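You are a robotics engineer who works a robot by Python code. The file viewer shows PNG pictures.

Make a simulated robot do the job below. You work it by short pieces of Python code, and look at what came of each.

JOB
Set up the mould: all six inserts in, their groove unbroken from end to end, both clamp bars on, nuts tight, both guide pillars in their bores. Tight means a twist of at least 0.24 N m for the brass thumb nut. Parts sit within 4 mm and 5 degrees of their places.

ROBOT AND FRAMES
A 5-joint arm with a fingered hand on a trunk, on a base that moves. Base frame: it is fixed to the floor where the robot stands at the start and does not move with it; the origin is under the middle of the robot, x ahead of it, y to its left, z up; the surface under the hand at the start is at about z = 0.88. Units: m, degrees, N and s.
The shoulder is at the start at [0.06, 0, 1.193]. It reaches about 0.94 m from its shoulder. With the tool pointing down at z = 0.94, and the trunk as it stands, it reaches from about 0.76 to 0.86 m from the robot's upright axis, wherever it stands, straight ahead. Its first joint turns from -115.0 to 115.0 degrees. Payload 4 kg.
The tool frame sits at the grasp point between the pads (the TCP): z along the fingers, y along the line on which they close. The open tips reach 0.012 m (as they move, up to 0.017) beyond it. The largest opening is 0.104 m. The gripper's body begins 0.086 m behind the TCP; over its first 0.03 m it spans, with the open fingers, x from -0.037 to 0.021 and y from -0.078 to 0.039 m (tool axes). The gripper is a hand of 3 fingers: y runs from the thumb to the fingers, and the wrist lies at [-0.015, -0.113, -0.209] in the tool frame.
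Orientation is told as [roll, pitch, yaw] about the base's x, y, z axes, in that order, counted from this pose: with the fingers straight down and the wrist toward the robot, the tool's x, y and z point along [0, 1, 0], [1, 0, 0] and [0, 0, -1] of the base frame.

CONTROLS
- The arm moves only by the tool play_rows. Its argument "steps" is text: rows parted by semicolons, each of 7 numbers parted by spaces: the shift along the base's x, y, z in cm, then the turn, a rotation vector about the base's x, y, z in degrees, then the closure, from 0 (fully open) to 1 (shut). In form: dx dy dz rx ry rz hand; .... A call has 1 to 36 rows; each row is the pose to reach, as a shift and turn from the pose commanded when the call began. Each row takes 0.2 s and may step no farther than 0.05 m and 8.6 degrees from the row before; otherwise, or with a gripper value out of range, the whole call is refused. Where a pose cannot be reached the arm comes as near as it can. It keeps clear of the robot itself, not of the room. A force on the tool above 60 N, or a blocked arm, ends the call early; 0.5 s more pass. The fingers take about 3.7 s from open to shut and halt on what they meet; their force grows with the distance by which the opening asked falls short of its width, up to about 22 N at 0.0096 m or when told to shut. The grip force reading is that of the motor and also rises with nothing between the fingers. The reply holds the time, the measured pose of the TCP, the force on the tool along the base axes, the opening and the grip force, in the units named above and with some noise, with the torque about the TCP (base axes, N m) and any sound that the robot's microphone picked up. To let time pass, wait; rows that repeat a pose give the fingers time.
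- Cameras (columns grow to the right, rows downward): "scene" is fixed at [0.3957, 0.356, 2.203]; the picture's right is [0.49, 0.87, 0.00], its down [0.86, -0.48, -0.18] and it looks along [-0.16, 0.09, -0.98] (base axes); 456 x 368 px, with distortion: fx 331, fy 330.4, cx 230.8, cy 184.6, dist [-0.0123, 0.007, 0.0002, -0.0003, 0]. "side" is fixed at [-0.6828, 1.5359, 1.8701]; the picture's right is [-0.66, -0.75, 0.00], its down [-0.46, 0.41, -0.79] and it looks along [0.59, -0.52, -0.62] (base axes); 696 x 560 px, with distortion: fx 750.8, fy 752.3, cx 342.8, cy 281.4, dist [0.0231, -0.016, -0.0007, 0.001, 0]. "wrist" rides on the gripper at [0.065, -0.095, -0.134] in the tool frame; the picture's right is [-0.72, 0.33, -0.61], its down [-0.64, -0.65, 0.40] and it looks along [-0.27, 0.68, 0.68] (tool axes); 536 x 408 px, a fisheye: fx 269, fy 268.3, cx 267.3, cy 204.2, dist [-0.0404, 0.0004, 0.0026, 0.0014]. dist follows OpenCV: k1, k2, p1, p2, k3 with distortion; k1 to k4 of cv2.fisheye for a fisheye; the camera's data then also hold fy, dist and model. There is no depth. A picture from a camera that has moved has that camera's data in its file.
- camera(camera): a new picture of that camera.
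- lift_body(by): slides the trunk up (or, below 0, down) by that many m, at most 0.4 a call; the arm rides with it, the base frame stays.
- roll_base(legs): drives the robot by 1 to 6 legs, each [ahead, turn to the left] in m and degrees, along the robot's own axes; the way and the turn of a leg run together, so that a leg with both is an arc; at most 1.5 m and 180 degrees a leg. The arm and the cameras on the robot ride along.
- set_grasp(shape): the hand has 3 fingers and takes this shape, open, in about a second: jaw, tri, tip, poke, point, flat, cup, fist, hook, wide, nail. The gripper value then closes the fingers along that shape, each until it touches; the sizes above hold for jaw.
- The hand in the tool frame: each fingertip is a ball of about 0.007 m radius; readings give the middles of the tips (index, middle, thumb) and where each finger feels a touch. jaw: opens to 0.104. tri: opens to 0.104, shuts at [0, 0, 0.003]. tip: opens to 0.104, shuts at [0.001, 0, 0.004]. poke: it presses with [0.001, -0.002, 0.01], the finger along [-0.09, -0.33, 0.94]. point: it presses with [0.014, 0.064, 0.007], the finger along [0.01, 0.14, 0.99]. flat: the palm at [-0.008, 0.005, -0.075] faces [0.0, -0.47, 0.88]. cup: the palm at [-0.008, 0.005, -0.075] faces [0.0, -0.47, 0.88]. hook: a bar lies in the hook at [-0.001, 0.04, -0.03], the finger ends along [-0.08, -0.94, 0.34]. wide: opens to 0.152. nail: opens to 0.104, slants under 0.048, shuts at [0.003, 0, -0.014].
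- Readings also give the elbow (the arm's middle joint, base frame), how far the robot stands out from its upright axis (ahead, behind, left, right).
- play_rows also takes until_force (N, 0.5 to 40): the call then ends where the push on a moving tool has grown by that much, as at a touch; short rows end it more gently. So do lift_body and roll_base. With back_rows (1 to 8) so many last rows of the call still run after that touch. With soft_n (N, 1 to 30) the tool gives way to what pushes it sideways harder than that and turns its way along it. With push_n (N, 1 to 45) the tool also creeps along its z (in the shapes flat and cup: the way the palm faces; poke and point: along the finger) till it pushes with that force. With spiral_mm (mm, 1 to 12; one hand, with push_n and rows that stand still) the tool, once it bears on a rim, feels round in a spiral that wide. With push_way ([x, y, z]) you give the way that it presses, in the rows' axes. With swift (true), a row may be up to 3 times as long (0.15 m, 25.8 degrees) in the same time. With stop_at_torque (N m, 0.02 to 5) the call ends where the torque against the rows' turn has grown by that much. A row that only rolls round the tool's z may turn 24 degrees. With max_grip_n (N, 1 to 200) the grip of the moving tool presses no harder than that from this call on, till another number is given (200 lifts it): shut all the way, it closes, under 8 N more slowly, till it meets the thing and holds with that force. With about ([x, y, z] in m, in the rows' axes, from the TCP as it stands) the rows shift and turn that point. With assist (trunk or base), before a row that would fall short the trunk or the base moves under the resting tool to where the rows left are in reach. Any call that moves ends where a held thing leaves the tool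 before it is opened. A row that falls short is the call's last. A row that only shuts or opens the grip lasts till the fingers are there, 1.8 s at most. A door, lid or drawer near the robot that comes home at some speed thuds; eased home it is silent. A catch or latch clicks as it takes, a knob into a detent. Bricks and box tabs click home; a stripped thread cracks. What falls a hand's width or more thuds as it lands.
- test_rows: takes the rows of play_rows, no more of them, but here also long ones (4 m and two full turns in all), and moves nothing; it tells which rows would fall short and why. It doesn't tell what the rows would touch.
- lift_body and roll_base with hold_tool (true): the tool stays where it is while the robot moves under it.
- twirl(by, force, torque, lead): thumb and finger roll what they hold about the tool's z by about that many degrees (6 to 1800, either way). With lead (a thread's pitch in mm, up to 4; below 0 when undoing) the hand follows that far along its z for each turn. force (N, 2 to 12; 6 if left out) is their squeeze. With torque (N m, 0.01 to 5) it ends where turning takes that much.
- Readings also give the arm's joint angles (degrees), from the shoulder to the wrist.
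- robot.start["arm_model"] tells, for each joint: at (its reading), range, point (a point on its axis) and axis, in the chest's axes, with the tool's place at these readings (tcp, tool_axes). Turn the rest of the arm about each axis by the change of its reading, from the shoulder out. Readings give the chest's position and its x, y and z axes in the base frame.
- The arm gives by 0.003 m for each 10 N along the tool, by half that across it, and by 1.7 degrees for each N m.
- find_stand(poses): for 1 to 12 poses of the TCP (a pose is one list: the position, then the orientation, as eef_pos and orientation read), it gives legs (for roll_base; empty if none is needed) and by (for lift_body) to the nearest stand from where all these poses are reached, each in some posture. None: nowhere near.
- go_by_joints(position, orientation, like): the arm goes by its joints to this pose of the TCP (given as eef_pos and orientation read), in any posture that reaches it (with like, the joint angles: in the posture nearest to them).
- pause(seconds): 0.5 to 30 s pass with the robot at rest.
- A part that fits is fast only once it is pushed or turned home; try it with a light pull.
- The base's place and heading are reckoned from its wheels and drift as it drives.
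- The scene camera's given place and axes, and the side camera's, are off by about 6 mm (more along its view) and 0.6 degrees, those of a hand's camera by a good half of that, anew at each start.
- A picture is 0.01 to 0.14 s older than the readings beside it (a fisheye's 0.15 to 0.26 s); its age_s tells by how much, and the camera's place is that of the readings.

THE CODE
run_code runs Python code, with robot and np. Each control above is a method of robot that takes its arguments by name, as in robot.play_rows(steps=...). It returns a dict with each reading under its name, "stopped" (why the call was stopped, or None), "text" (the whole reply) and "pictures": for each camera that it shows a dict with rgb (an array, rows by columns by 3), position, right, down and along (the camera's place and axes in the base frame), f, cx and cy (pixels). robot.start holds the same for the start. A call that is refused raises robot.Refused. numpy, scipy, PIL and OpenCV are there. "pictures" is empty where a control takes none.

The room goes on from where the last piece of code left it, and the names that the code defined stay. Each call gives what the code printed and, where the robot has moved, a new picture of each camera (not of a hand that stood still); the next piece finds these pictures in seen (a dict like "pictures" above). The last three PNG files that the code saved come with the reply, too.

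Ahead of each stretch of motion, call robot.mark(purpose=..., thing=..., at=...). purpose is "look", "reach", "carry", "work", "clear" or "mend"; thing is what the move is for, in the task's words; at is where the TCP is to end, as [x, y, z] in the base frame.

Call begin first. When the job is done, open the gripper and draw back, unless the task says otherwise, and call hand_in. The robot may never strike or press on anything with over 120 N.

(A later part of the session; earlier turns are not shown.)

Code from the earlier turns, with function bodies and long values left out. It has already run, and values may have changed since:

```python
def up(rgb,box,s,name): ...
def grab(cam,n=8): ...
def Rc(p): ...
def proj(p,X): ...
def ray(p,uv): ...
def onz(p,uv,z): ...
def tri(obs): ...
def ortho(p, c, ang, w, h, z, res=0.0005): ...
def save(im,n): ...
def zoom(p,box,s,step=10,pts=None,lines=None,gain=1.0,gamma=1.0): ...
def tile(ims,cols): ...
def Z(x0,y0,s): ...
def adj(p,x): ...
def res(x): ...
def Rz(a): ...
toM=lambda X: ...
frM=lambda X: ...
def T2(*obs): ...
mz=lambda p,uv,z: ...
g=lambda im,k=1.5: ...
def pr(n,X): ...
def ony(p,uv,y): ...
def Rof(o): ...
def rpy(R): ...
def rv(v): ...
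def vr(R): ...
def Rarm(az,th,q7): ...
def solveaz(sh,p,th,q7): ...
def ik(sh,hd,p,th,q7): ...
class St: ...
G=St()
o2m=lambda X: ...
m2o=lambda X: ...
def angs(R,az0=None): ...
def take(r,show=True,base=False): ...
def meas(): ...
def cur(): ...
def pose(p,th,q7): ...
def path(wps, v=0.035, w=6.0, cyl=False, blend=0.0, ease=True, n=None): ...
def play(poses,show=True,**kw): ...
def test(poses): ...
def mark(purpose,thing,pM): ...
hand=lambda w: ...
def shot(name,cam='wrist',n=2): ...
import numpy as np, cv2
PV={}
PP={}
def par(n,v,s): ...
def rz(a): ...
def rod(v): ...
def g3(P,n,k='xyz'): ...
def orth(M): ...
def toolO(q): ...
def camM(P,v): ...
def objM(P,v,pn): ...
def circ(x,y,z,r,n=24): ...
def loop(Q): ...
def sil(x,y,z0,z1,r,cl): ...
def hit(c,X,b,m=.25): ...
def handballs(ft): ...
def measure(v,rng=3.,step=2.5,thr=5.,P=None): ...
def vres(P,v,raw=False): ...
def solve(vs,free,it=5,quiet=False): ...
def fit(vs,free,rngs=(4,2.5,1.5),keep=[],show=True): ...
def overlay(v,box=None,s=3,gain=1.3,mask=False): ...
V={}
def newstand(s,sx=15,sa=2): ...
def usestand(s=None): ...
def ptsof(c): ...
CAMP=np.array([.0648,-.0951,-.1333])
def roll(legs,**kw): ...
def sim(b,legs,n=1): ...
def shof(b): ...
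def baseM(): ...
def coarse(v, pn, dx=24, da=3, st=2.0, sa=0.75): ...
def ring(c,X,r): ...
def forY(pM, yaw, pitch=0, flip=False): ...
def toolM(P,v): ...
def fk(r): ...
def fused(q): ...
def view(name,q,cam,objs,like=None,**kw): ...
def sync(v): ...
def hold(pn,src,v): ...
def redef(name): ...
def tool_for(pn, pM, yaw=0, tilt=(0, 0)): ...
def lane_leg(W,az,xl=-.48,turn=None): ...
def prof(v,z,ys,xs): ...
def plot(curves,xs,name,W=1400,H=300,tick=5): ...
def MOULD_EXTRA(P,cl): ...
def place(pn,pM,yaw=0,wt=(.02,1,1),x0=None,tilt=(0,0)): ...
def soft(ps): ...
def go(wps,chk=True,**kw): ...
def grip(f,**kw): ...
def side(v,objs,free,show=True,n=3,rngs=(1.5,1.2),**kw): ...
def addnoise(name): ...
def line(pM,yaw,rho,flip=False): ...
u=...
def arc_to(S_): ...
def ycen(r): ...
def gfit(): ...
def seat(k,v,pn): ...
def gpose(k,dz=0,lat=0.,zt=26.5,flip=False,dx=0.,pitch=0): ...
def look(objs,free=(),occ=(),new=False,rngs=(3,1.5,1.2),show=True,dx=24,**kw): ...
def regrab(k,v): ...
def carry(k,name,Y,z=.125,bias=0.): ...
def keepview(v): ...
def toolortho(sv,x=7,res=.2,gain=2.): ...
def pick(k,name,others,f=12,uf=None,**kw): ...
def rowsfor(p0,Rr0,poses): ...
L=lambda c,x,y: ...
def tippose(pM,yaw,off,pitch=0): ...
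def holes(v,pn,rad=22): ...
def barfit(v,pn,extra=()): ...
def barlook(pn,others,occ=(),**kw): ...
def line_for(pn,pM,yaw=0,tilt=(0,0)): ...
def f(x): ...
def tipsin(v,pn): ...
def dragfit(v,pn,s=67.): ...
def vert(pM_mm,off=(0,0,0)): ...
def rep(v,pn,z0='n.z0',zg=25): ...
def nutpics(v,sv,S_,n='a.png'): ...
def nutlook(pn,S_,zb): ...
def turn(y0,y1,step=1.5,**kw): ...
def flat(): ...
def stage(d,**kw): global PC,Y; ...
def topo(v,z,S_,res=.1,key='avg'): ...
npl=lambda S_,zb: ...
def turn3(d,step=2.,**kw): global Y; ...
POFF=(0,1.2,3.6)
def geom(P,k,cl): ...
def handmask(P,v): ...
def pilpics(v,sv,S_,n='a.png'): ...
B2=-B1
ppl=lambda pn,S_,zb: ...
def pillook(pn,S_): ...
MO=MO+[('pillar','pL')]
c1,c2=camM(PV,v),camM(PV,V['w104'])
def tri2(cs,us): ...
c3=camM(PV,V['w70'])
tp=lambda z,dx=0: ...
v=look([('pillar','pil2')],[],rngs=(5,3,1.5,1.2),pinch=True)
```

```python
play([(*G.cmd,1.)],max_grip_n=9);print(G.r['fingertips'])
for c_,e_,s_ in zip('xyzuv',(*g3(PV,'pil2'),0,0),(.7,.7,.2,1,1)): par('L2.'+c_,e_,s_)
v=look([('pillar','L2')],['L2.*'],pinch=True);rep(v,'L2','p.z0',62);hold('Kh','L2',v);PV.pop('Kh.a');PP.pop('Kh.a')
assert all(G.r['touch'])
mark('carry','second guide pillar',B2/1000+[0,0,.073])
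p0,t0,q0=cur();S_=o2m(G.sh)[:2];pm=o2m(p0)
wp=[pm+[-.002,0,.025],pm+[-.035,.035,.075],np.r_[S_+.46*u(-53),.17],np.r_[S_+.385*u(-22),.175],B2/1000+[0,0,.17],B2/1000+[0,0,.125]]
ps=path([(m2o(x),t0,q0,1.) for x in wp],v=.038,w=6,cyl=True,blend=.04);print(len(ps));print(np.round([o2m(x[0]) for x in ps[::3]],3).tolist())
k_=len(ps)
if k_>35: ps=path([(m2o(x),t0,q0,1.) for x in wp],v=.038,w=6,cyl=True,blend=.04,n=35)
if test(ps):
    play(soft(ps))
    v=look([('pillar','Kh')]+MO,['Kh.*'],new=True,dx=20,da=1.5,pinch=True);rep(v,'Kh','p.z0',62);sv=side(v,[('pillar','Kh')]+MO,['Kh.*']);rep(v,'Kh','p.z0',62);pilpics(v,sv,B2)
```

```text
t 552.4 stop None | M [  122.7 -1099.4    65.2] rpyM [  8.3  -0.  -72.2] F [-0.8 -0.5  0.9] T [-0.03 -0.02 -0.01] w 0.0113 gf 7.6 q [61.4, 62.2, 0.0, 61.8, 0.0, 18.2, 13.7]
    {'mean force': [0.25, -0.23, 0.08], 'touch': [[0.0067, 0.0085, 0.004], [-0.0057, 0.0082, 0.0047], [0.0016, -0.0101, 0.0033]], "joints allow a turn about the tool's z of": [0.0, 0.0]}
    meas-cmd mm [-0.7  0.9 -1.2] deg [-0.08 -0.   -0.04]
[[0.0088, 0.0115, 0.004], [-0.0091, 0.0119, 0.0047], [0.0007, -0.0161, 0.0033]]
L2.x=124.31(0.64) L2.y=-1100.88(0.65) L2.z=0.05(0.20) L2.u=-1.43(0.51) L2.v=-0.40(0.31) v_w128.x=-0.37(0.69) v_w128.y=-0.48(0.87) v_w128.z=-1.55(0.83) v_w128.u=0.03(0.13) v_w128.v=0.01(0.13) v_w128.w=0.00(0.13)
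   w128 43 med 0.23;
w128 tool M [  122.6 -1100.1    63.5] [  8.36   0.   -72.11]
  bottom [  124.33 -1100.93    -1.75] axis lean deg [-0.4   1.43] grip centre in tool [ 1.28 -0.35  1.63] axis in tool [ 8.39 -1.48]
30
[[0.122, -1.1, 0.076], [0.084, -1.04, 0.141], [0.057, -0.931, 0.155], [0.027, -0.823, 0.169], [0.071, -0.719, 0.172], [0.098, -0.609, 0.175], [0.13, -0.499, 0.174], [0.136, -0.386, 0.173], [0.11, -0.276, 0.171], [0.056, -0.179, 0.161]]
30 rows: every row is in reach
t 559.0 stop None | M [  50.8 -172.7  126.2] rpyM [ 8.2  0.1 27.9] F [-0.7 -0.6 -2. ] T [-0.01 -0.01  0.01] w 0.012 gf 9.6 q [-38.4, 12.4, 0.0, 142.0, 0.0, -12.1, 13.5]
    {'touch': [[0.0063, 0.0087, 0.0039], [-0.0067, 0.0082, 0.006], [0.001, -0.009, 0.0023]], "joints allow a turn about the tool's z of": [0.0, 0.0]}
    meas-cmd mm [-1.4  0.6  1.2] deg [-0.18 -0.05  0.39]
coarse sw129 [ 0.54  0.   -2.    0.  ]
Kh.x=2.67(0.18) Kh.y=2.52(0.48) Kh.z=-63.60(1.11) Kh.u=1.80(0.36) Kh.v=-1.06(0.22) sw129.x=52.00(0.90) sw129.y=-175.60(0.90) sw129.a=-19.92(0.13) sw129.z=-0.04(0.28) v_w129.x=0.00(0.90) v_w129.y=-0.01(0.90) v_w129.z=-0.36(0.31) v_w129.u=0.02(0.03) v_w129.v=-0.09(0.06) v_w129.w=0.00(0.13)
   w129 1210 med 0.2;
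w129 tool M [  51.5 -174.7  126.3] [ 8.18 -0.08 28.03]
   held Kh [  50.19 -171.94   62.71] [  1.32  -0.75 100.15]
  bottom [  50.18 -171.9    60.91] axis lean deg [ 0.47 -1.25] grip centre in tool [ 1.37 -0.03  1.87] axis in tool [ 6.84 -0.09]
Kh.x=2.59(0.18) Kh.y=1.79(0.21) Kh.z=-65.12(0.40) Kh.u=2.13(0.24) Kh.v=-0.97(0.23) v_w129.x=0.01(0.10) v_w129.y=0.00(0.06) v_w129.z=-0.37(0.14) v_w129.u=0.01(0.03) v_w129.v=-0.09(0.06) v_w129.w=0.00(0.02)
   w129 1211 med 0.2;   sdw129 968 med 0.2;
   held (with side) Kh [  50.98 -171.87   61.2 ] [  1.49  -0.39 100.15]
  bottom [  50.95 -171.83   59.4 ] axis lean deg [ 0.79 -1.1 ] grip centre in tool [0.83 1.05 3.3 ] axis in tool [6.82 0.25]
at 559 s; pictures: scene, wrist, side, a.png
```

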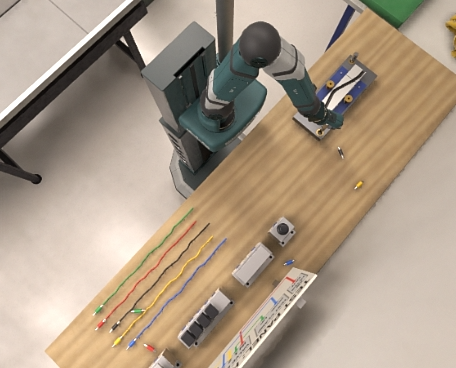

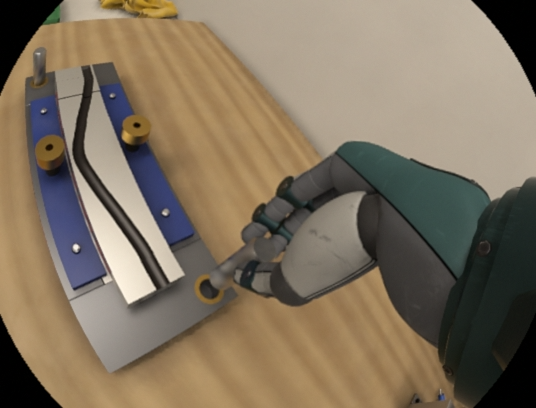

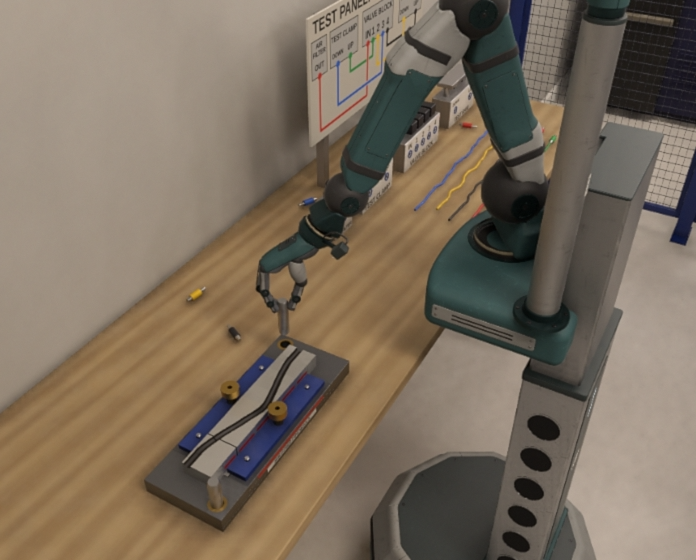

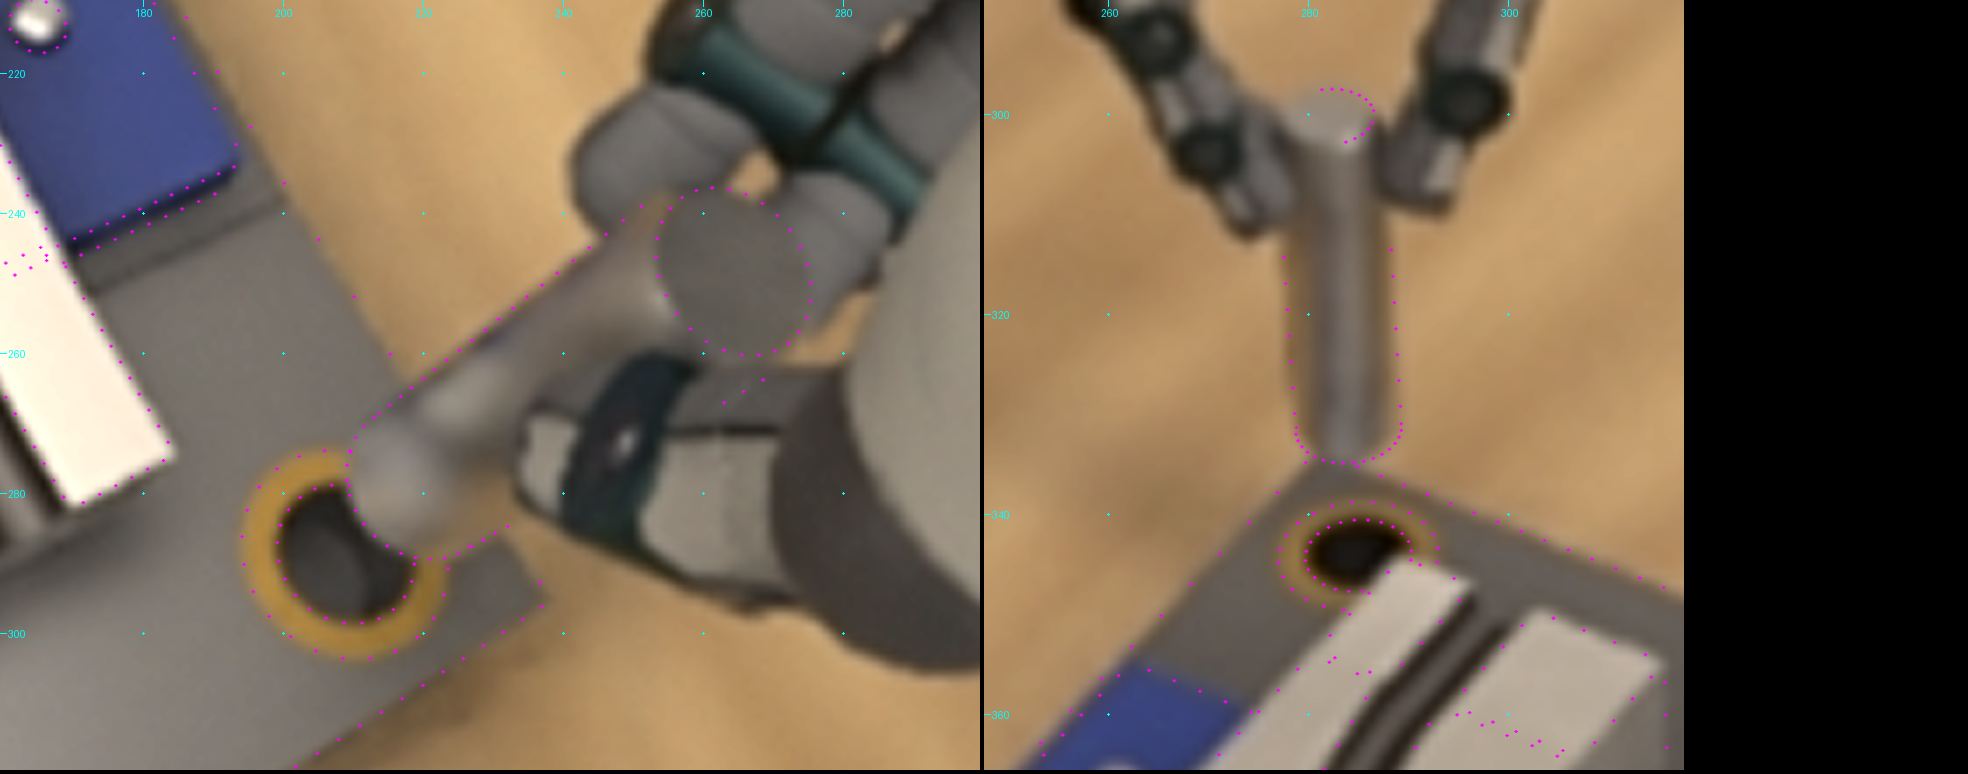

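```python
go([(*ppl('Kh',B2,32.5),1.)],v=.008,w=2); v,sv=pillook('Kh',B2)
```

```text
t 560.6 stop None | M [  52.6 -175.5   99.6] rpyM [ 6.9 -0.1 29.6] F [-0.6  0.4 -2.2] T [ 0.03 -0.02  0.02] w 0.0113 gf 9.0 q [-38.4, 17.7, 0.0, 141.8, 0.0, -17.2, 11.3]
    {'touch': [[0.0076, 0.0082, 0.0047], [-0.0058, 0.0081, 0.006], [0.001, -0.0095, 0.0028]], "joints allow a turn about the tool's z of": [0.0, 0.0]}
    meas-cmd mm [1.  0.1 0.1] deg [-0.08  0.14 -0.36]
w130 tool M [  53.1 -174.4   98.2] [ 6.95 -0.19 29.61]
   held Kh [  51.69 -172.29   34.4 ] [  0.81  -0.52 101.74]
  bottom [  51.68 -172.26   32.6 ] axis lean deg [ 0.26 -0.8 ] grip centre in tool [ 1.39 -0.33  1.98] axis in tool [6.12 0.02]
   held (with side) Kh [  51.65 -172.36   34.6 ] [  0.7   -0.49 101.74]
  bottom [  51.64 -172.34   32.8 ] axis lean deg [ 0.2  -0.72] grip centre in tool [ 1.46 -0.41  1.82] axis in tool [6.21 0.01]
at 561 s; pictures: scene, wrist, side, a.png
```

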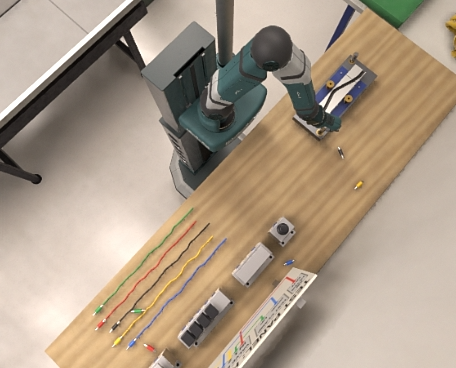

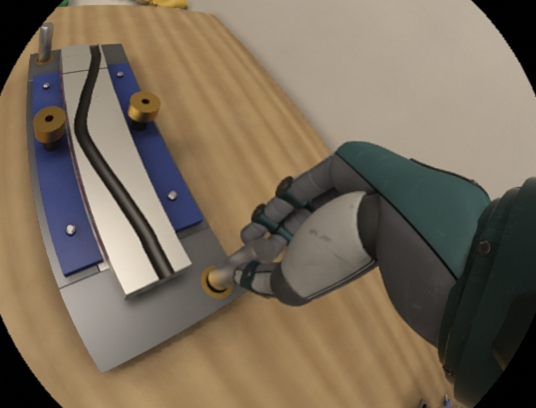

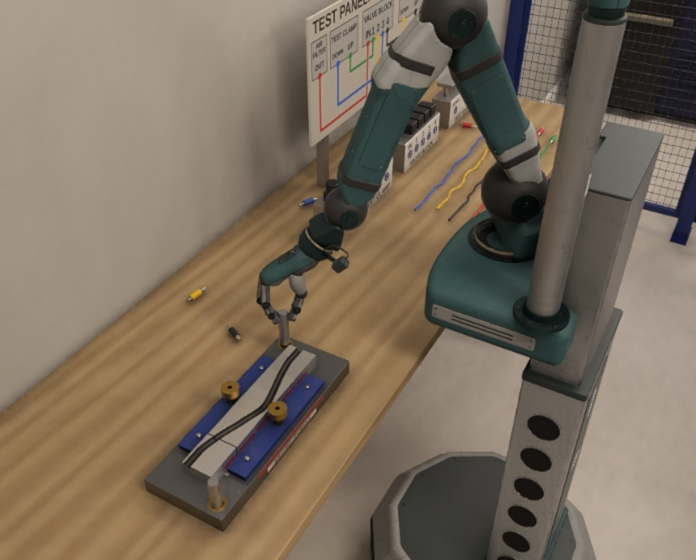

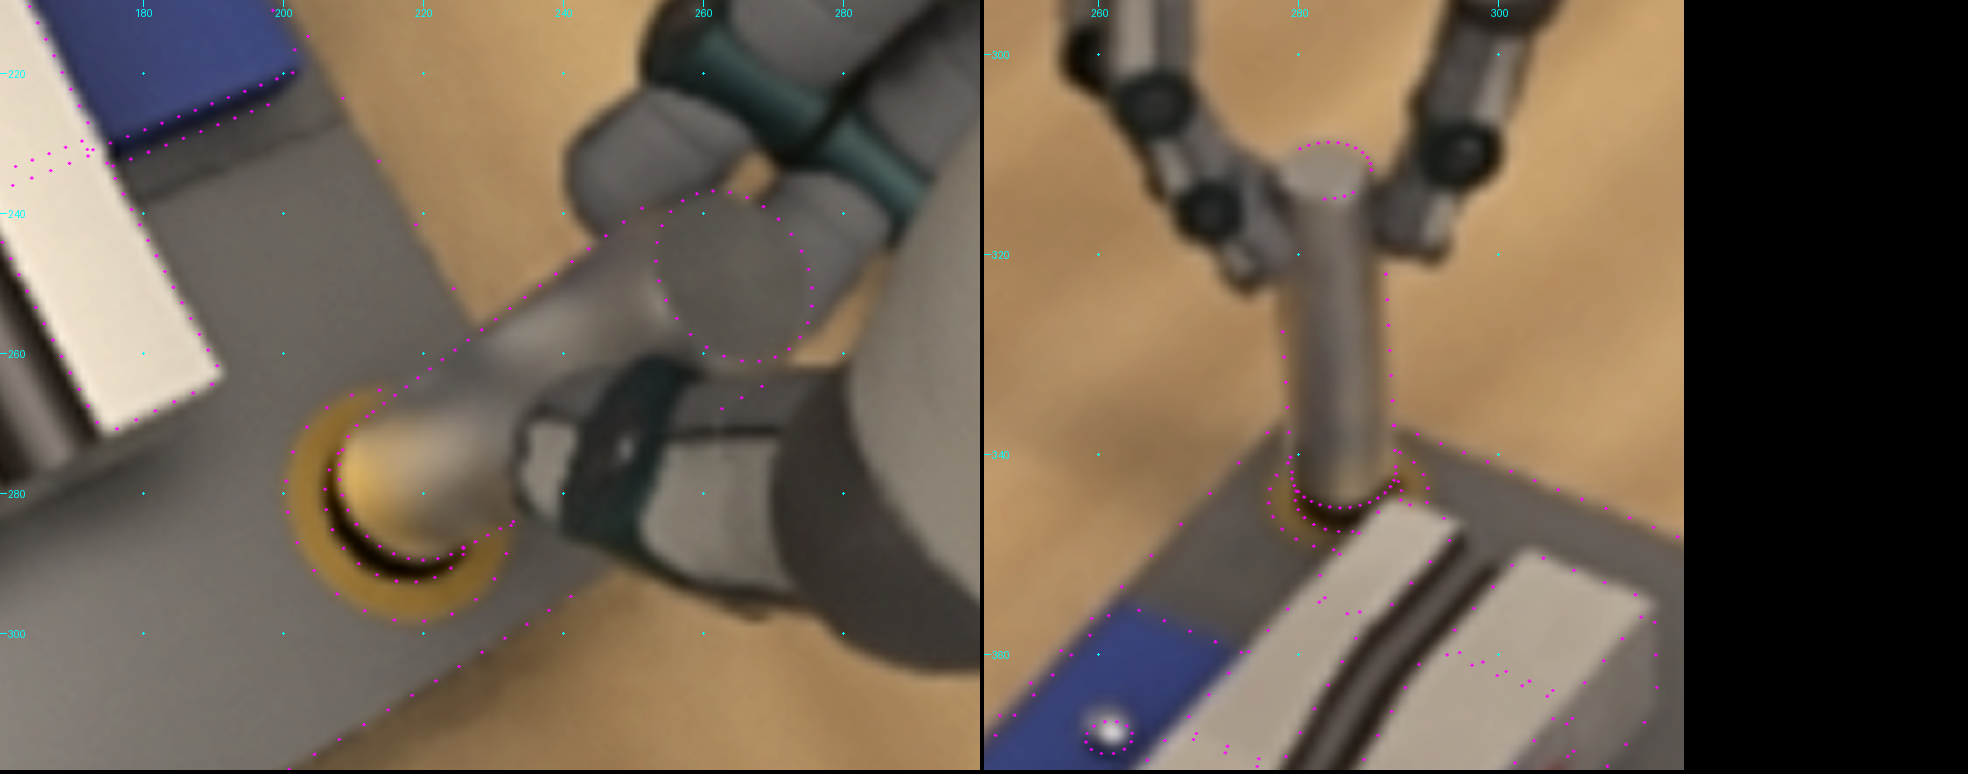

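```python
import inspect
p0,t0,q0=cur()
w=ppl('Kh',B2,30.6); w2=ppl('Kh',B2,20)
print(o2m(p0)*1000,t0,q0); print(o2m(G.cmd[0])*1000,G.cmd[1:]); print(o2m(w[0])*1000,w[1:]); print(o2m(w2[0])*1000,w2[1:])
```

```text
[  53.0452 -174.3866   98.2253] 142.25889667500675 11.393564677959937
[  53.0452 -174.3866   98.2253] (array([[-0.7553,  0.6492, -0.0898],
       [ 0.6442,  0.7606,  0.081 ],
       [ 0.1209,  0.0033, -0.9927]]),)
[  53.0833 -174.8931   96.0469] (np.float64(142.5458550497182), np.float64(10.259274014875064))
[  53.0833 -174.8931   85.4469] (np.float64(142.5458550497182), np.float64(10.259274014875066))
at 561 s; pictures: none, as the robot has not moved
```

```python
go([(*ppl('Kh',B2,30.6),1.),(*ppl('Kh',B2,20),1.)],v=.0015,w=.8,blend=0,ease=False,until_force=4); v,sv=pillook('Kh',B2)
```

```text
t 563.4 stop None | M [  52.6 -177.1   87. ] rpyM [ 6.3 -0.2 30.6] F [ 0.3  0.2 -1.4] T [ 0.   -0.02  0.03] w 0.011 gf 8.5 q [-38.4, 20.0, 0.0, 141.7, 0.0, -19.5, 10.2]
    {'touch': [[0.0067, 0.0083, 0.0044], [-0.0061, 0.0077, 0.005], [0.0012, -0.0093, 0.0027]], "joints allow a turn about the tool's z of": [0.0, 0.0]}
    meas-cmd mm [ 0.3 -2.2  1.5] deg [ 0.2  -0.06 -0.09]
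w131 tool M [  53.8 -175.4   86. ] [ 6.26 -0.29 30.44]
   held Kh [  55.28 -172.92   23.32] [ -1.2   -2.81 102.6 ]
  bottom [  55.36 -172.88   21.53] axis lean deg [-2.35 -1.26] grip centre in tool [ 1.4  -0.33  0.9 ] axis in tool [ 6.34 -2.38]
   held (with side) Kh [  54.09 -173.21   21.69] [ -0.21  -1.39 102.59]
  bottom [  54.12 -173.19   19.89] axis lean deg [-0.9  -0.83] grip centre in tool [1.18 0.06 2.46] axis in tool [ 5.99 -0.91]
at 563 s; pictures: scene, wrist, side, a.png
```

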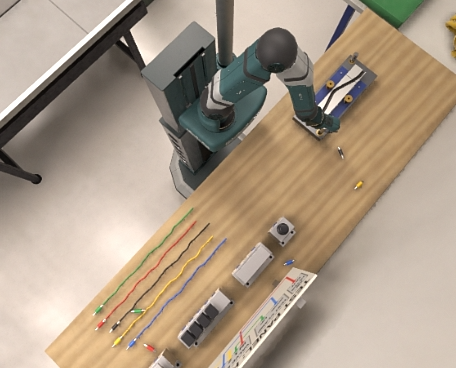

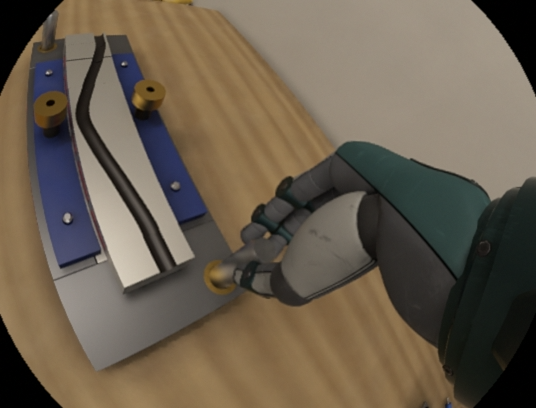

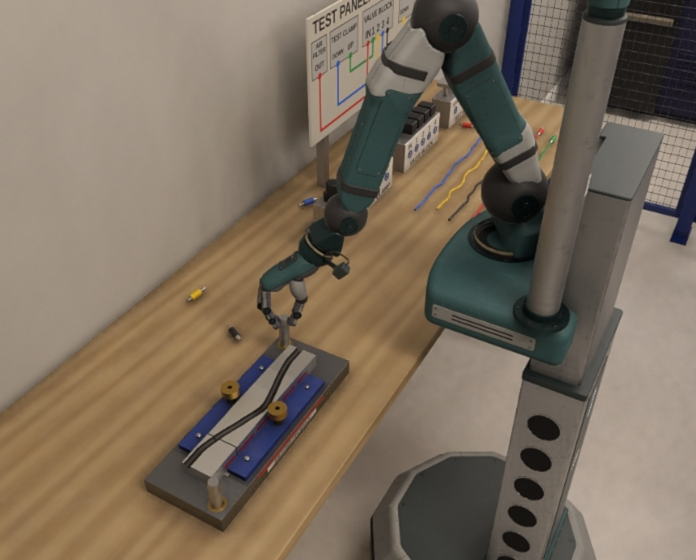

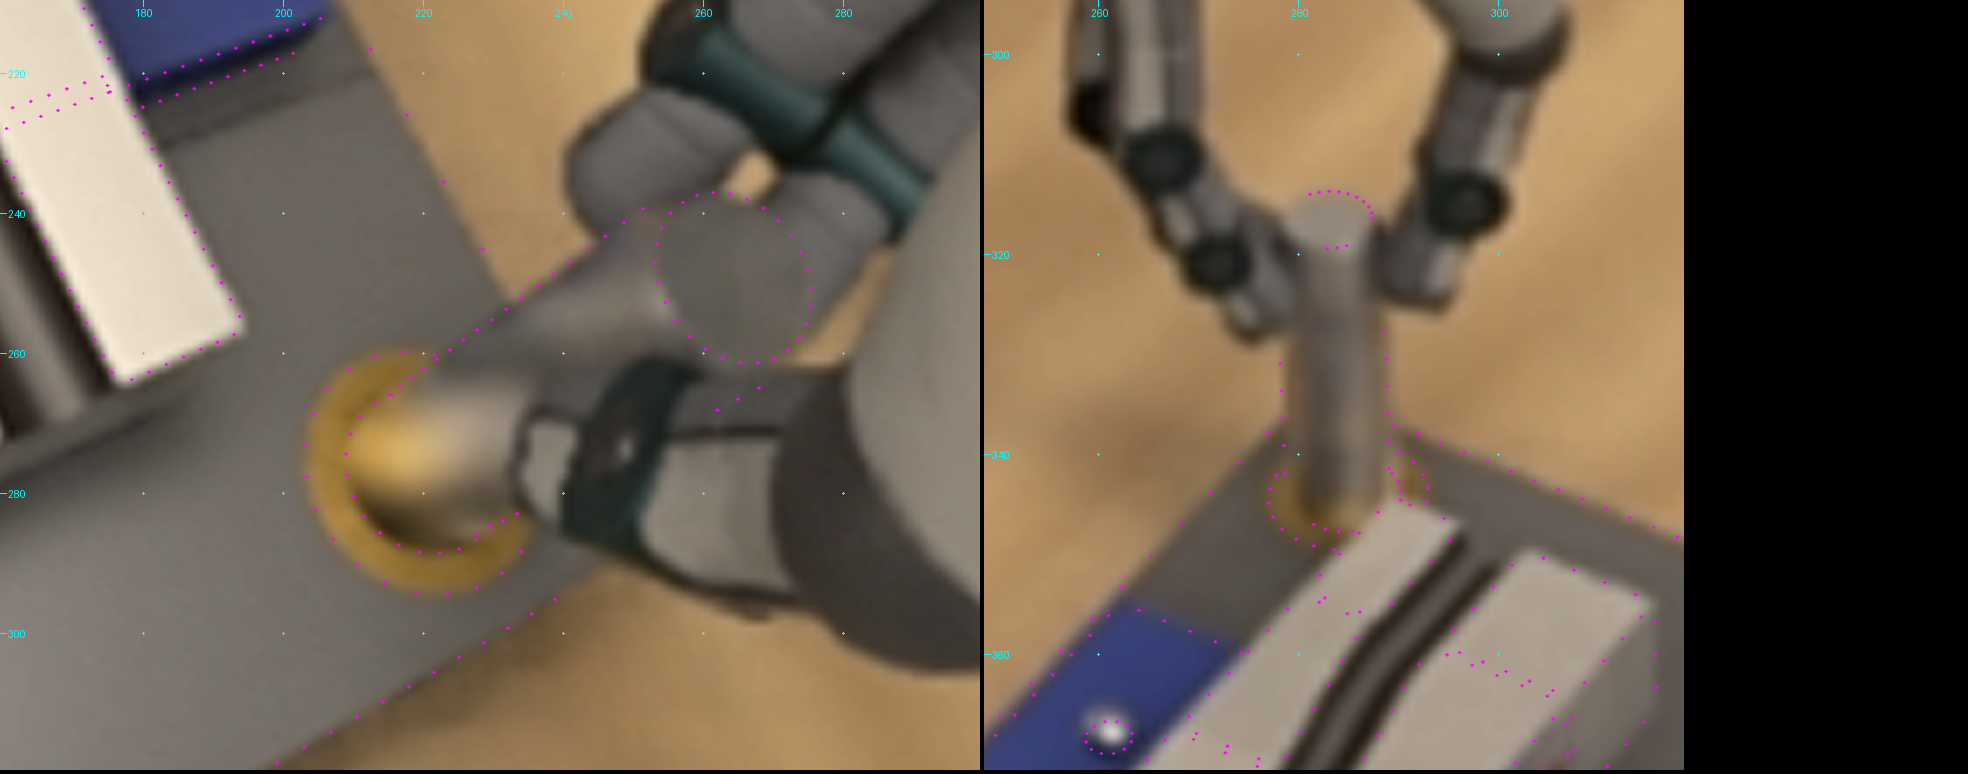

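```python
p0,t0,q0=cur()
pm=o2m(p0)
mark('work','second guide pillar',pm+np.array([0,0,-.015]))
go([(p0+np.array([0,0,-.024]),t0,q0,1.)],v=.002,w=.8,blend=0,ease=False,until_force=5)
v,sv=pillook('Kh',B2)
```

```text
t 566.1 stop stopped in row 11: the force on the tool changed by as much as was asked; the commanded pose now lies on the row's line, as far along as the tool got | M [  51.5 -177.9   72.3] rpyM [ 6.1 -0.3 30.9] F [-0.1  0.3 -2. ] T [-0.02 -0.02  0.02] w 0.0125 gf 9.5 q [-38.3, 22.8, 0.0, 141.7, 0.0, -22.1, 9.8]
    {'touch': [[0.0056, 0.0086, 0.0034], [-0.0046, 0.0082, 0.0051], [0.0024, -0.01, 0.0026]], "joints allow a turn about the tool's z of": [0.0, 0.0], 'stopped in row 11': "the force on the tool changed by as much as was asked; the commanded pose now lies on the row's line, as far along as the tool got"}
w132 tool M [  53.2 -176.3   71.7] [ 5.99 -0.29 30.75]
   held Kh [  54.52 -173.6     8.72] [ -1.27  -3.09 102.92]
  bottom [  54.6  -173.55    6.92] axis lean deg [-2.54 -1.41] grip centre in tool [ 1.68 -0.64  1.22] axis in tool [ 6.06 -2.62]
   held (with side) Kh [  54.72 -173.76    7.96] [ -1.57  -2.81 102.92]
  bottom [  54.8  -173.73    6.16] axis lean deg [-2.59 -1.06] grip centre in tool [ 1.72 -0.42  1.98] axis in tool [ 6.39 -2.48]
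at 566 s; pictures: scene, wrist, side, a.png
```

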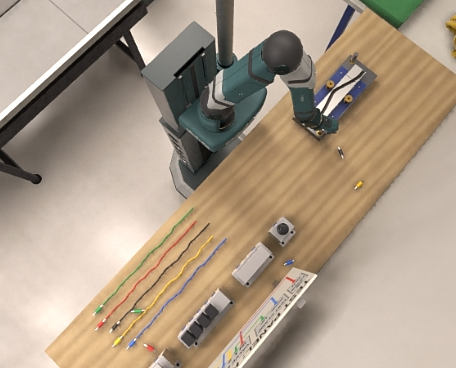

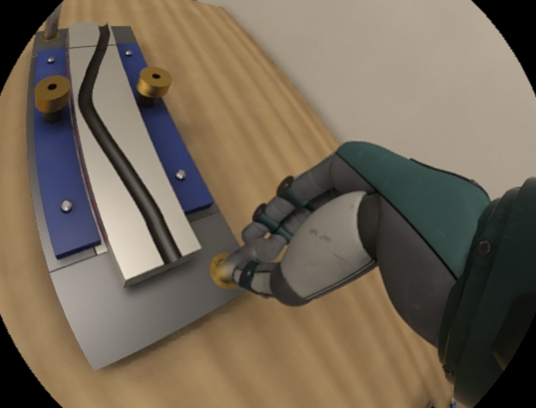

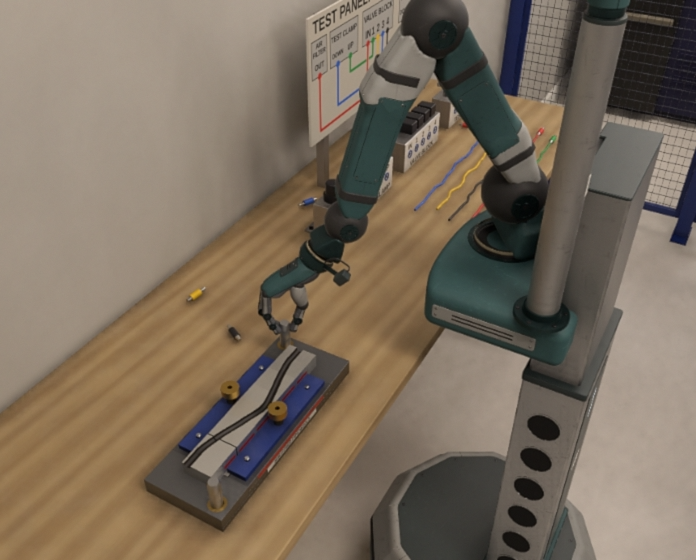

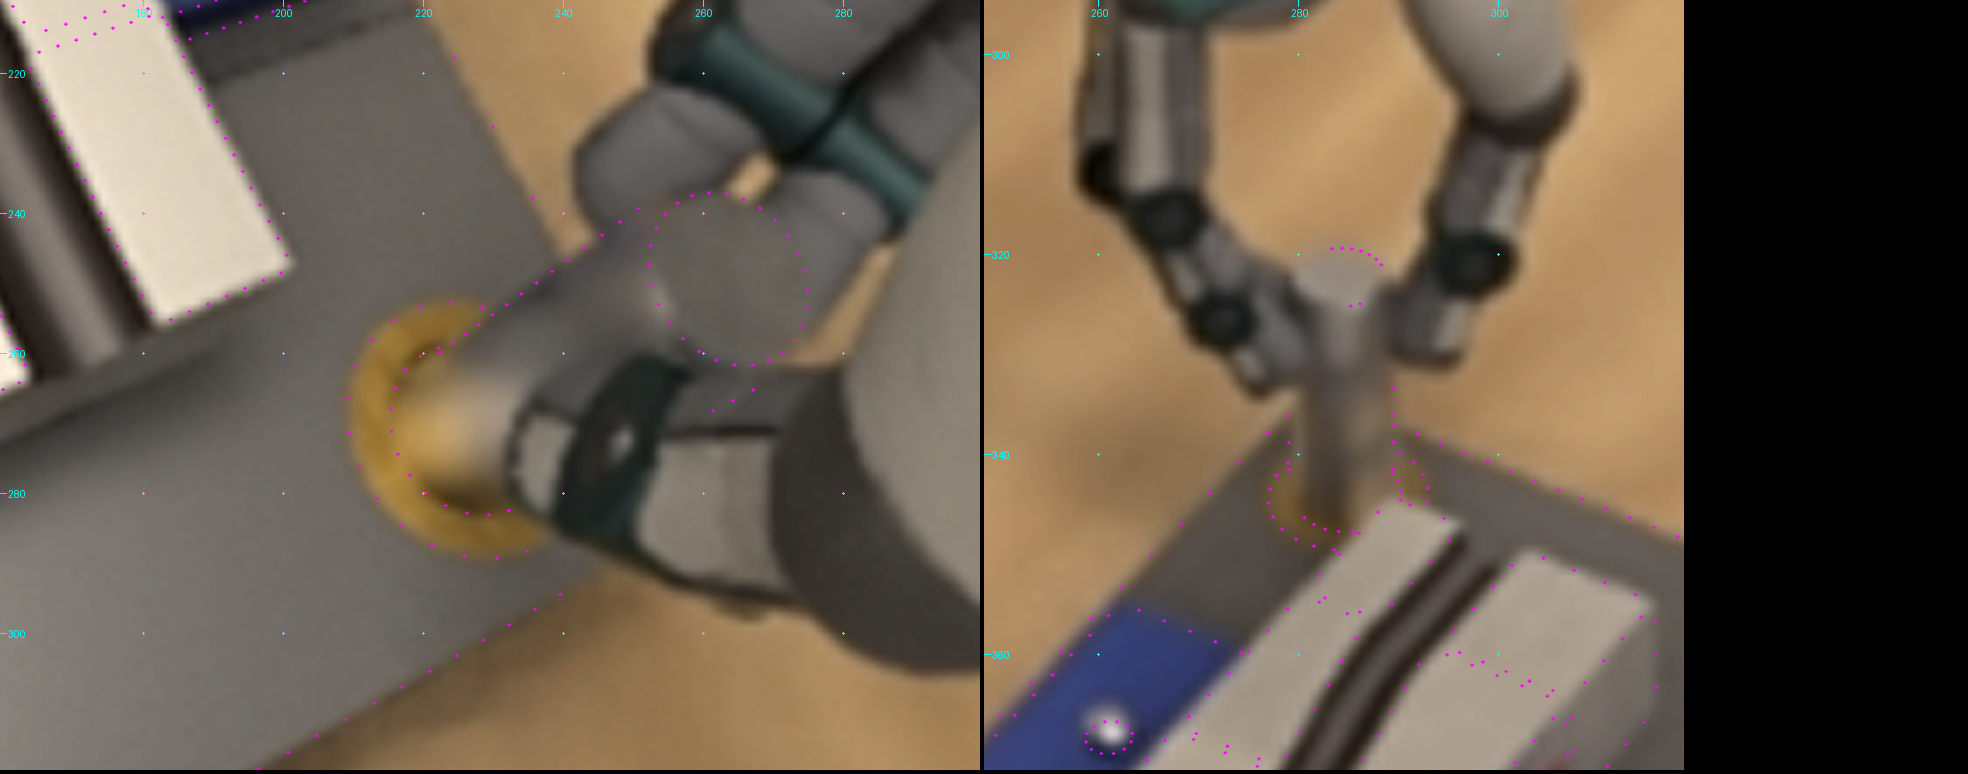

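```python
p0,t0,q0=cur()
pm=o2m(p0)
mark('clear','second guide pillar',pm+np.array([0,0,.13]))
play([(*G.cmd,hand(.028))])
p0,t0,q0=cur()
go([(p0+np.array([0,0,.02]),t0,q0,hand(.034)),(p0+np.array([0,0,.13]),t0,q0,hand(.07))],v=.018,w=2)
```

```text
t 567.0 stop None | M [  51.9 -178.5   71.9] rpyM [ 6.  -0.3 30.8] F [-1.3 -0.3 -0.1] T [ 0.02 -0.02  0.02] w 0.0271 gf 0.1 q [-38.2, 22.8, 0.0, 141.8, 0.0, -22.3, 9.7]
    {'mean force': [-0.08, 0.55, -0.29], "joints allow a turn about the tool's z of": [0.0, 0.0]}
    meas-cmd mm [-0.5 -2.5  0.2] deg [ 0.02 -0.    0.03]
t 569.7 stop None | M [  51.9 -178.8  202. ] rpyM [ 6.1 -0.3 30.8] F [-0.4  0.4  0.4] T [ 0.01 -0.04 -0.01] w 0.0691 gf 0.1 q [-38.3, -0.2, 0.0, 139.2, 0.0, 3.3, 9.8]
    {"joints allow a turn about the tool's z of": [0.0, 0.0]}
    meas-cmd mm [-0.4 -2.7  0.3] deg [ 0.08  0.07 -0.09]
at 570 s; pictures: scene, wrist, side
```

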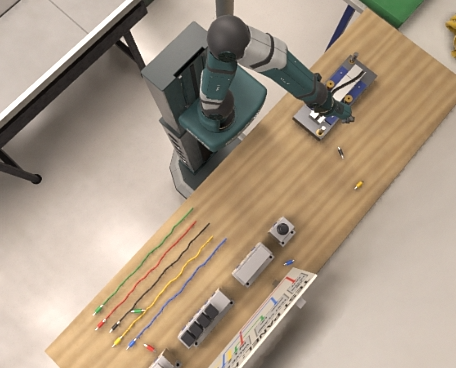

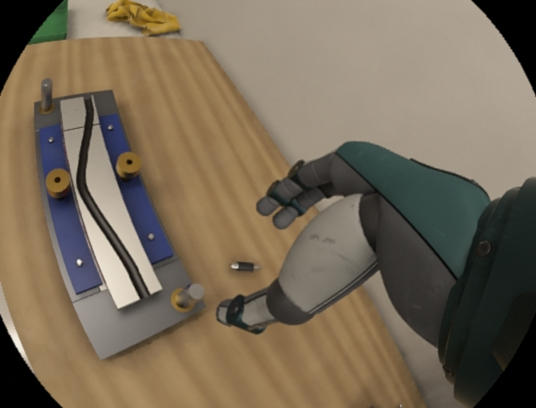

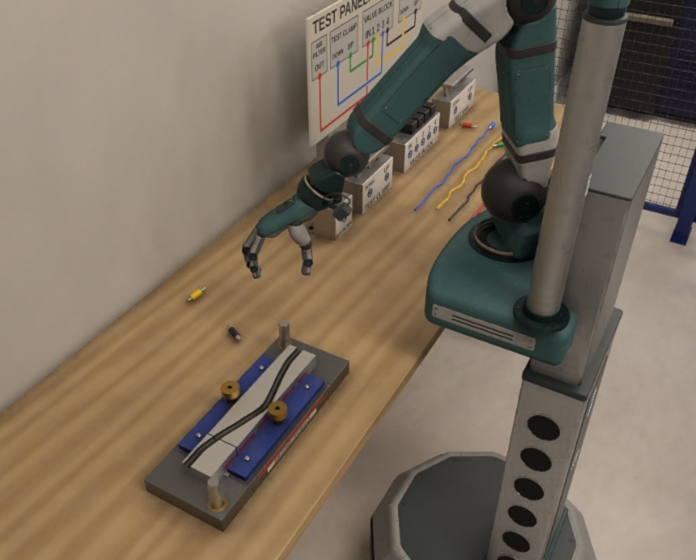

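```python
pw=grab('wrist',5); ps=grab('side',5); pc=grab('scene',4)
save(zoom(pw,(15,65,235,370),4.5,step=0),'a.png')
save(zoom(ps,(135,305,360,535),6,step=0),'b.png')
s0=robot.start['pictures']
save(tile([zoom(s0['scene'],(0,0,456,368),2,step=0),zoom(pc,(0,0,456,368),2,step=0)],2),'c.png')
```

```text
at 570 s; pictures: a.png, b.png, c.png
```

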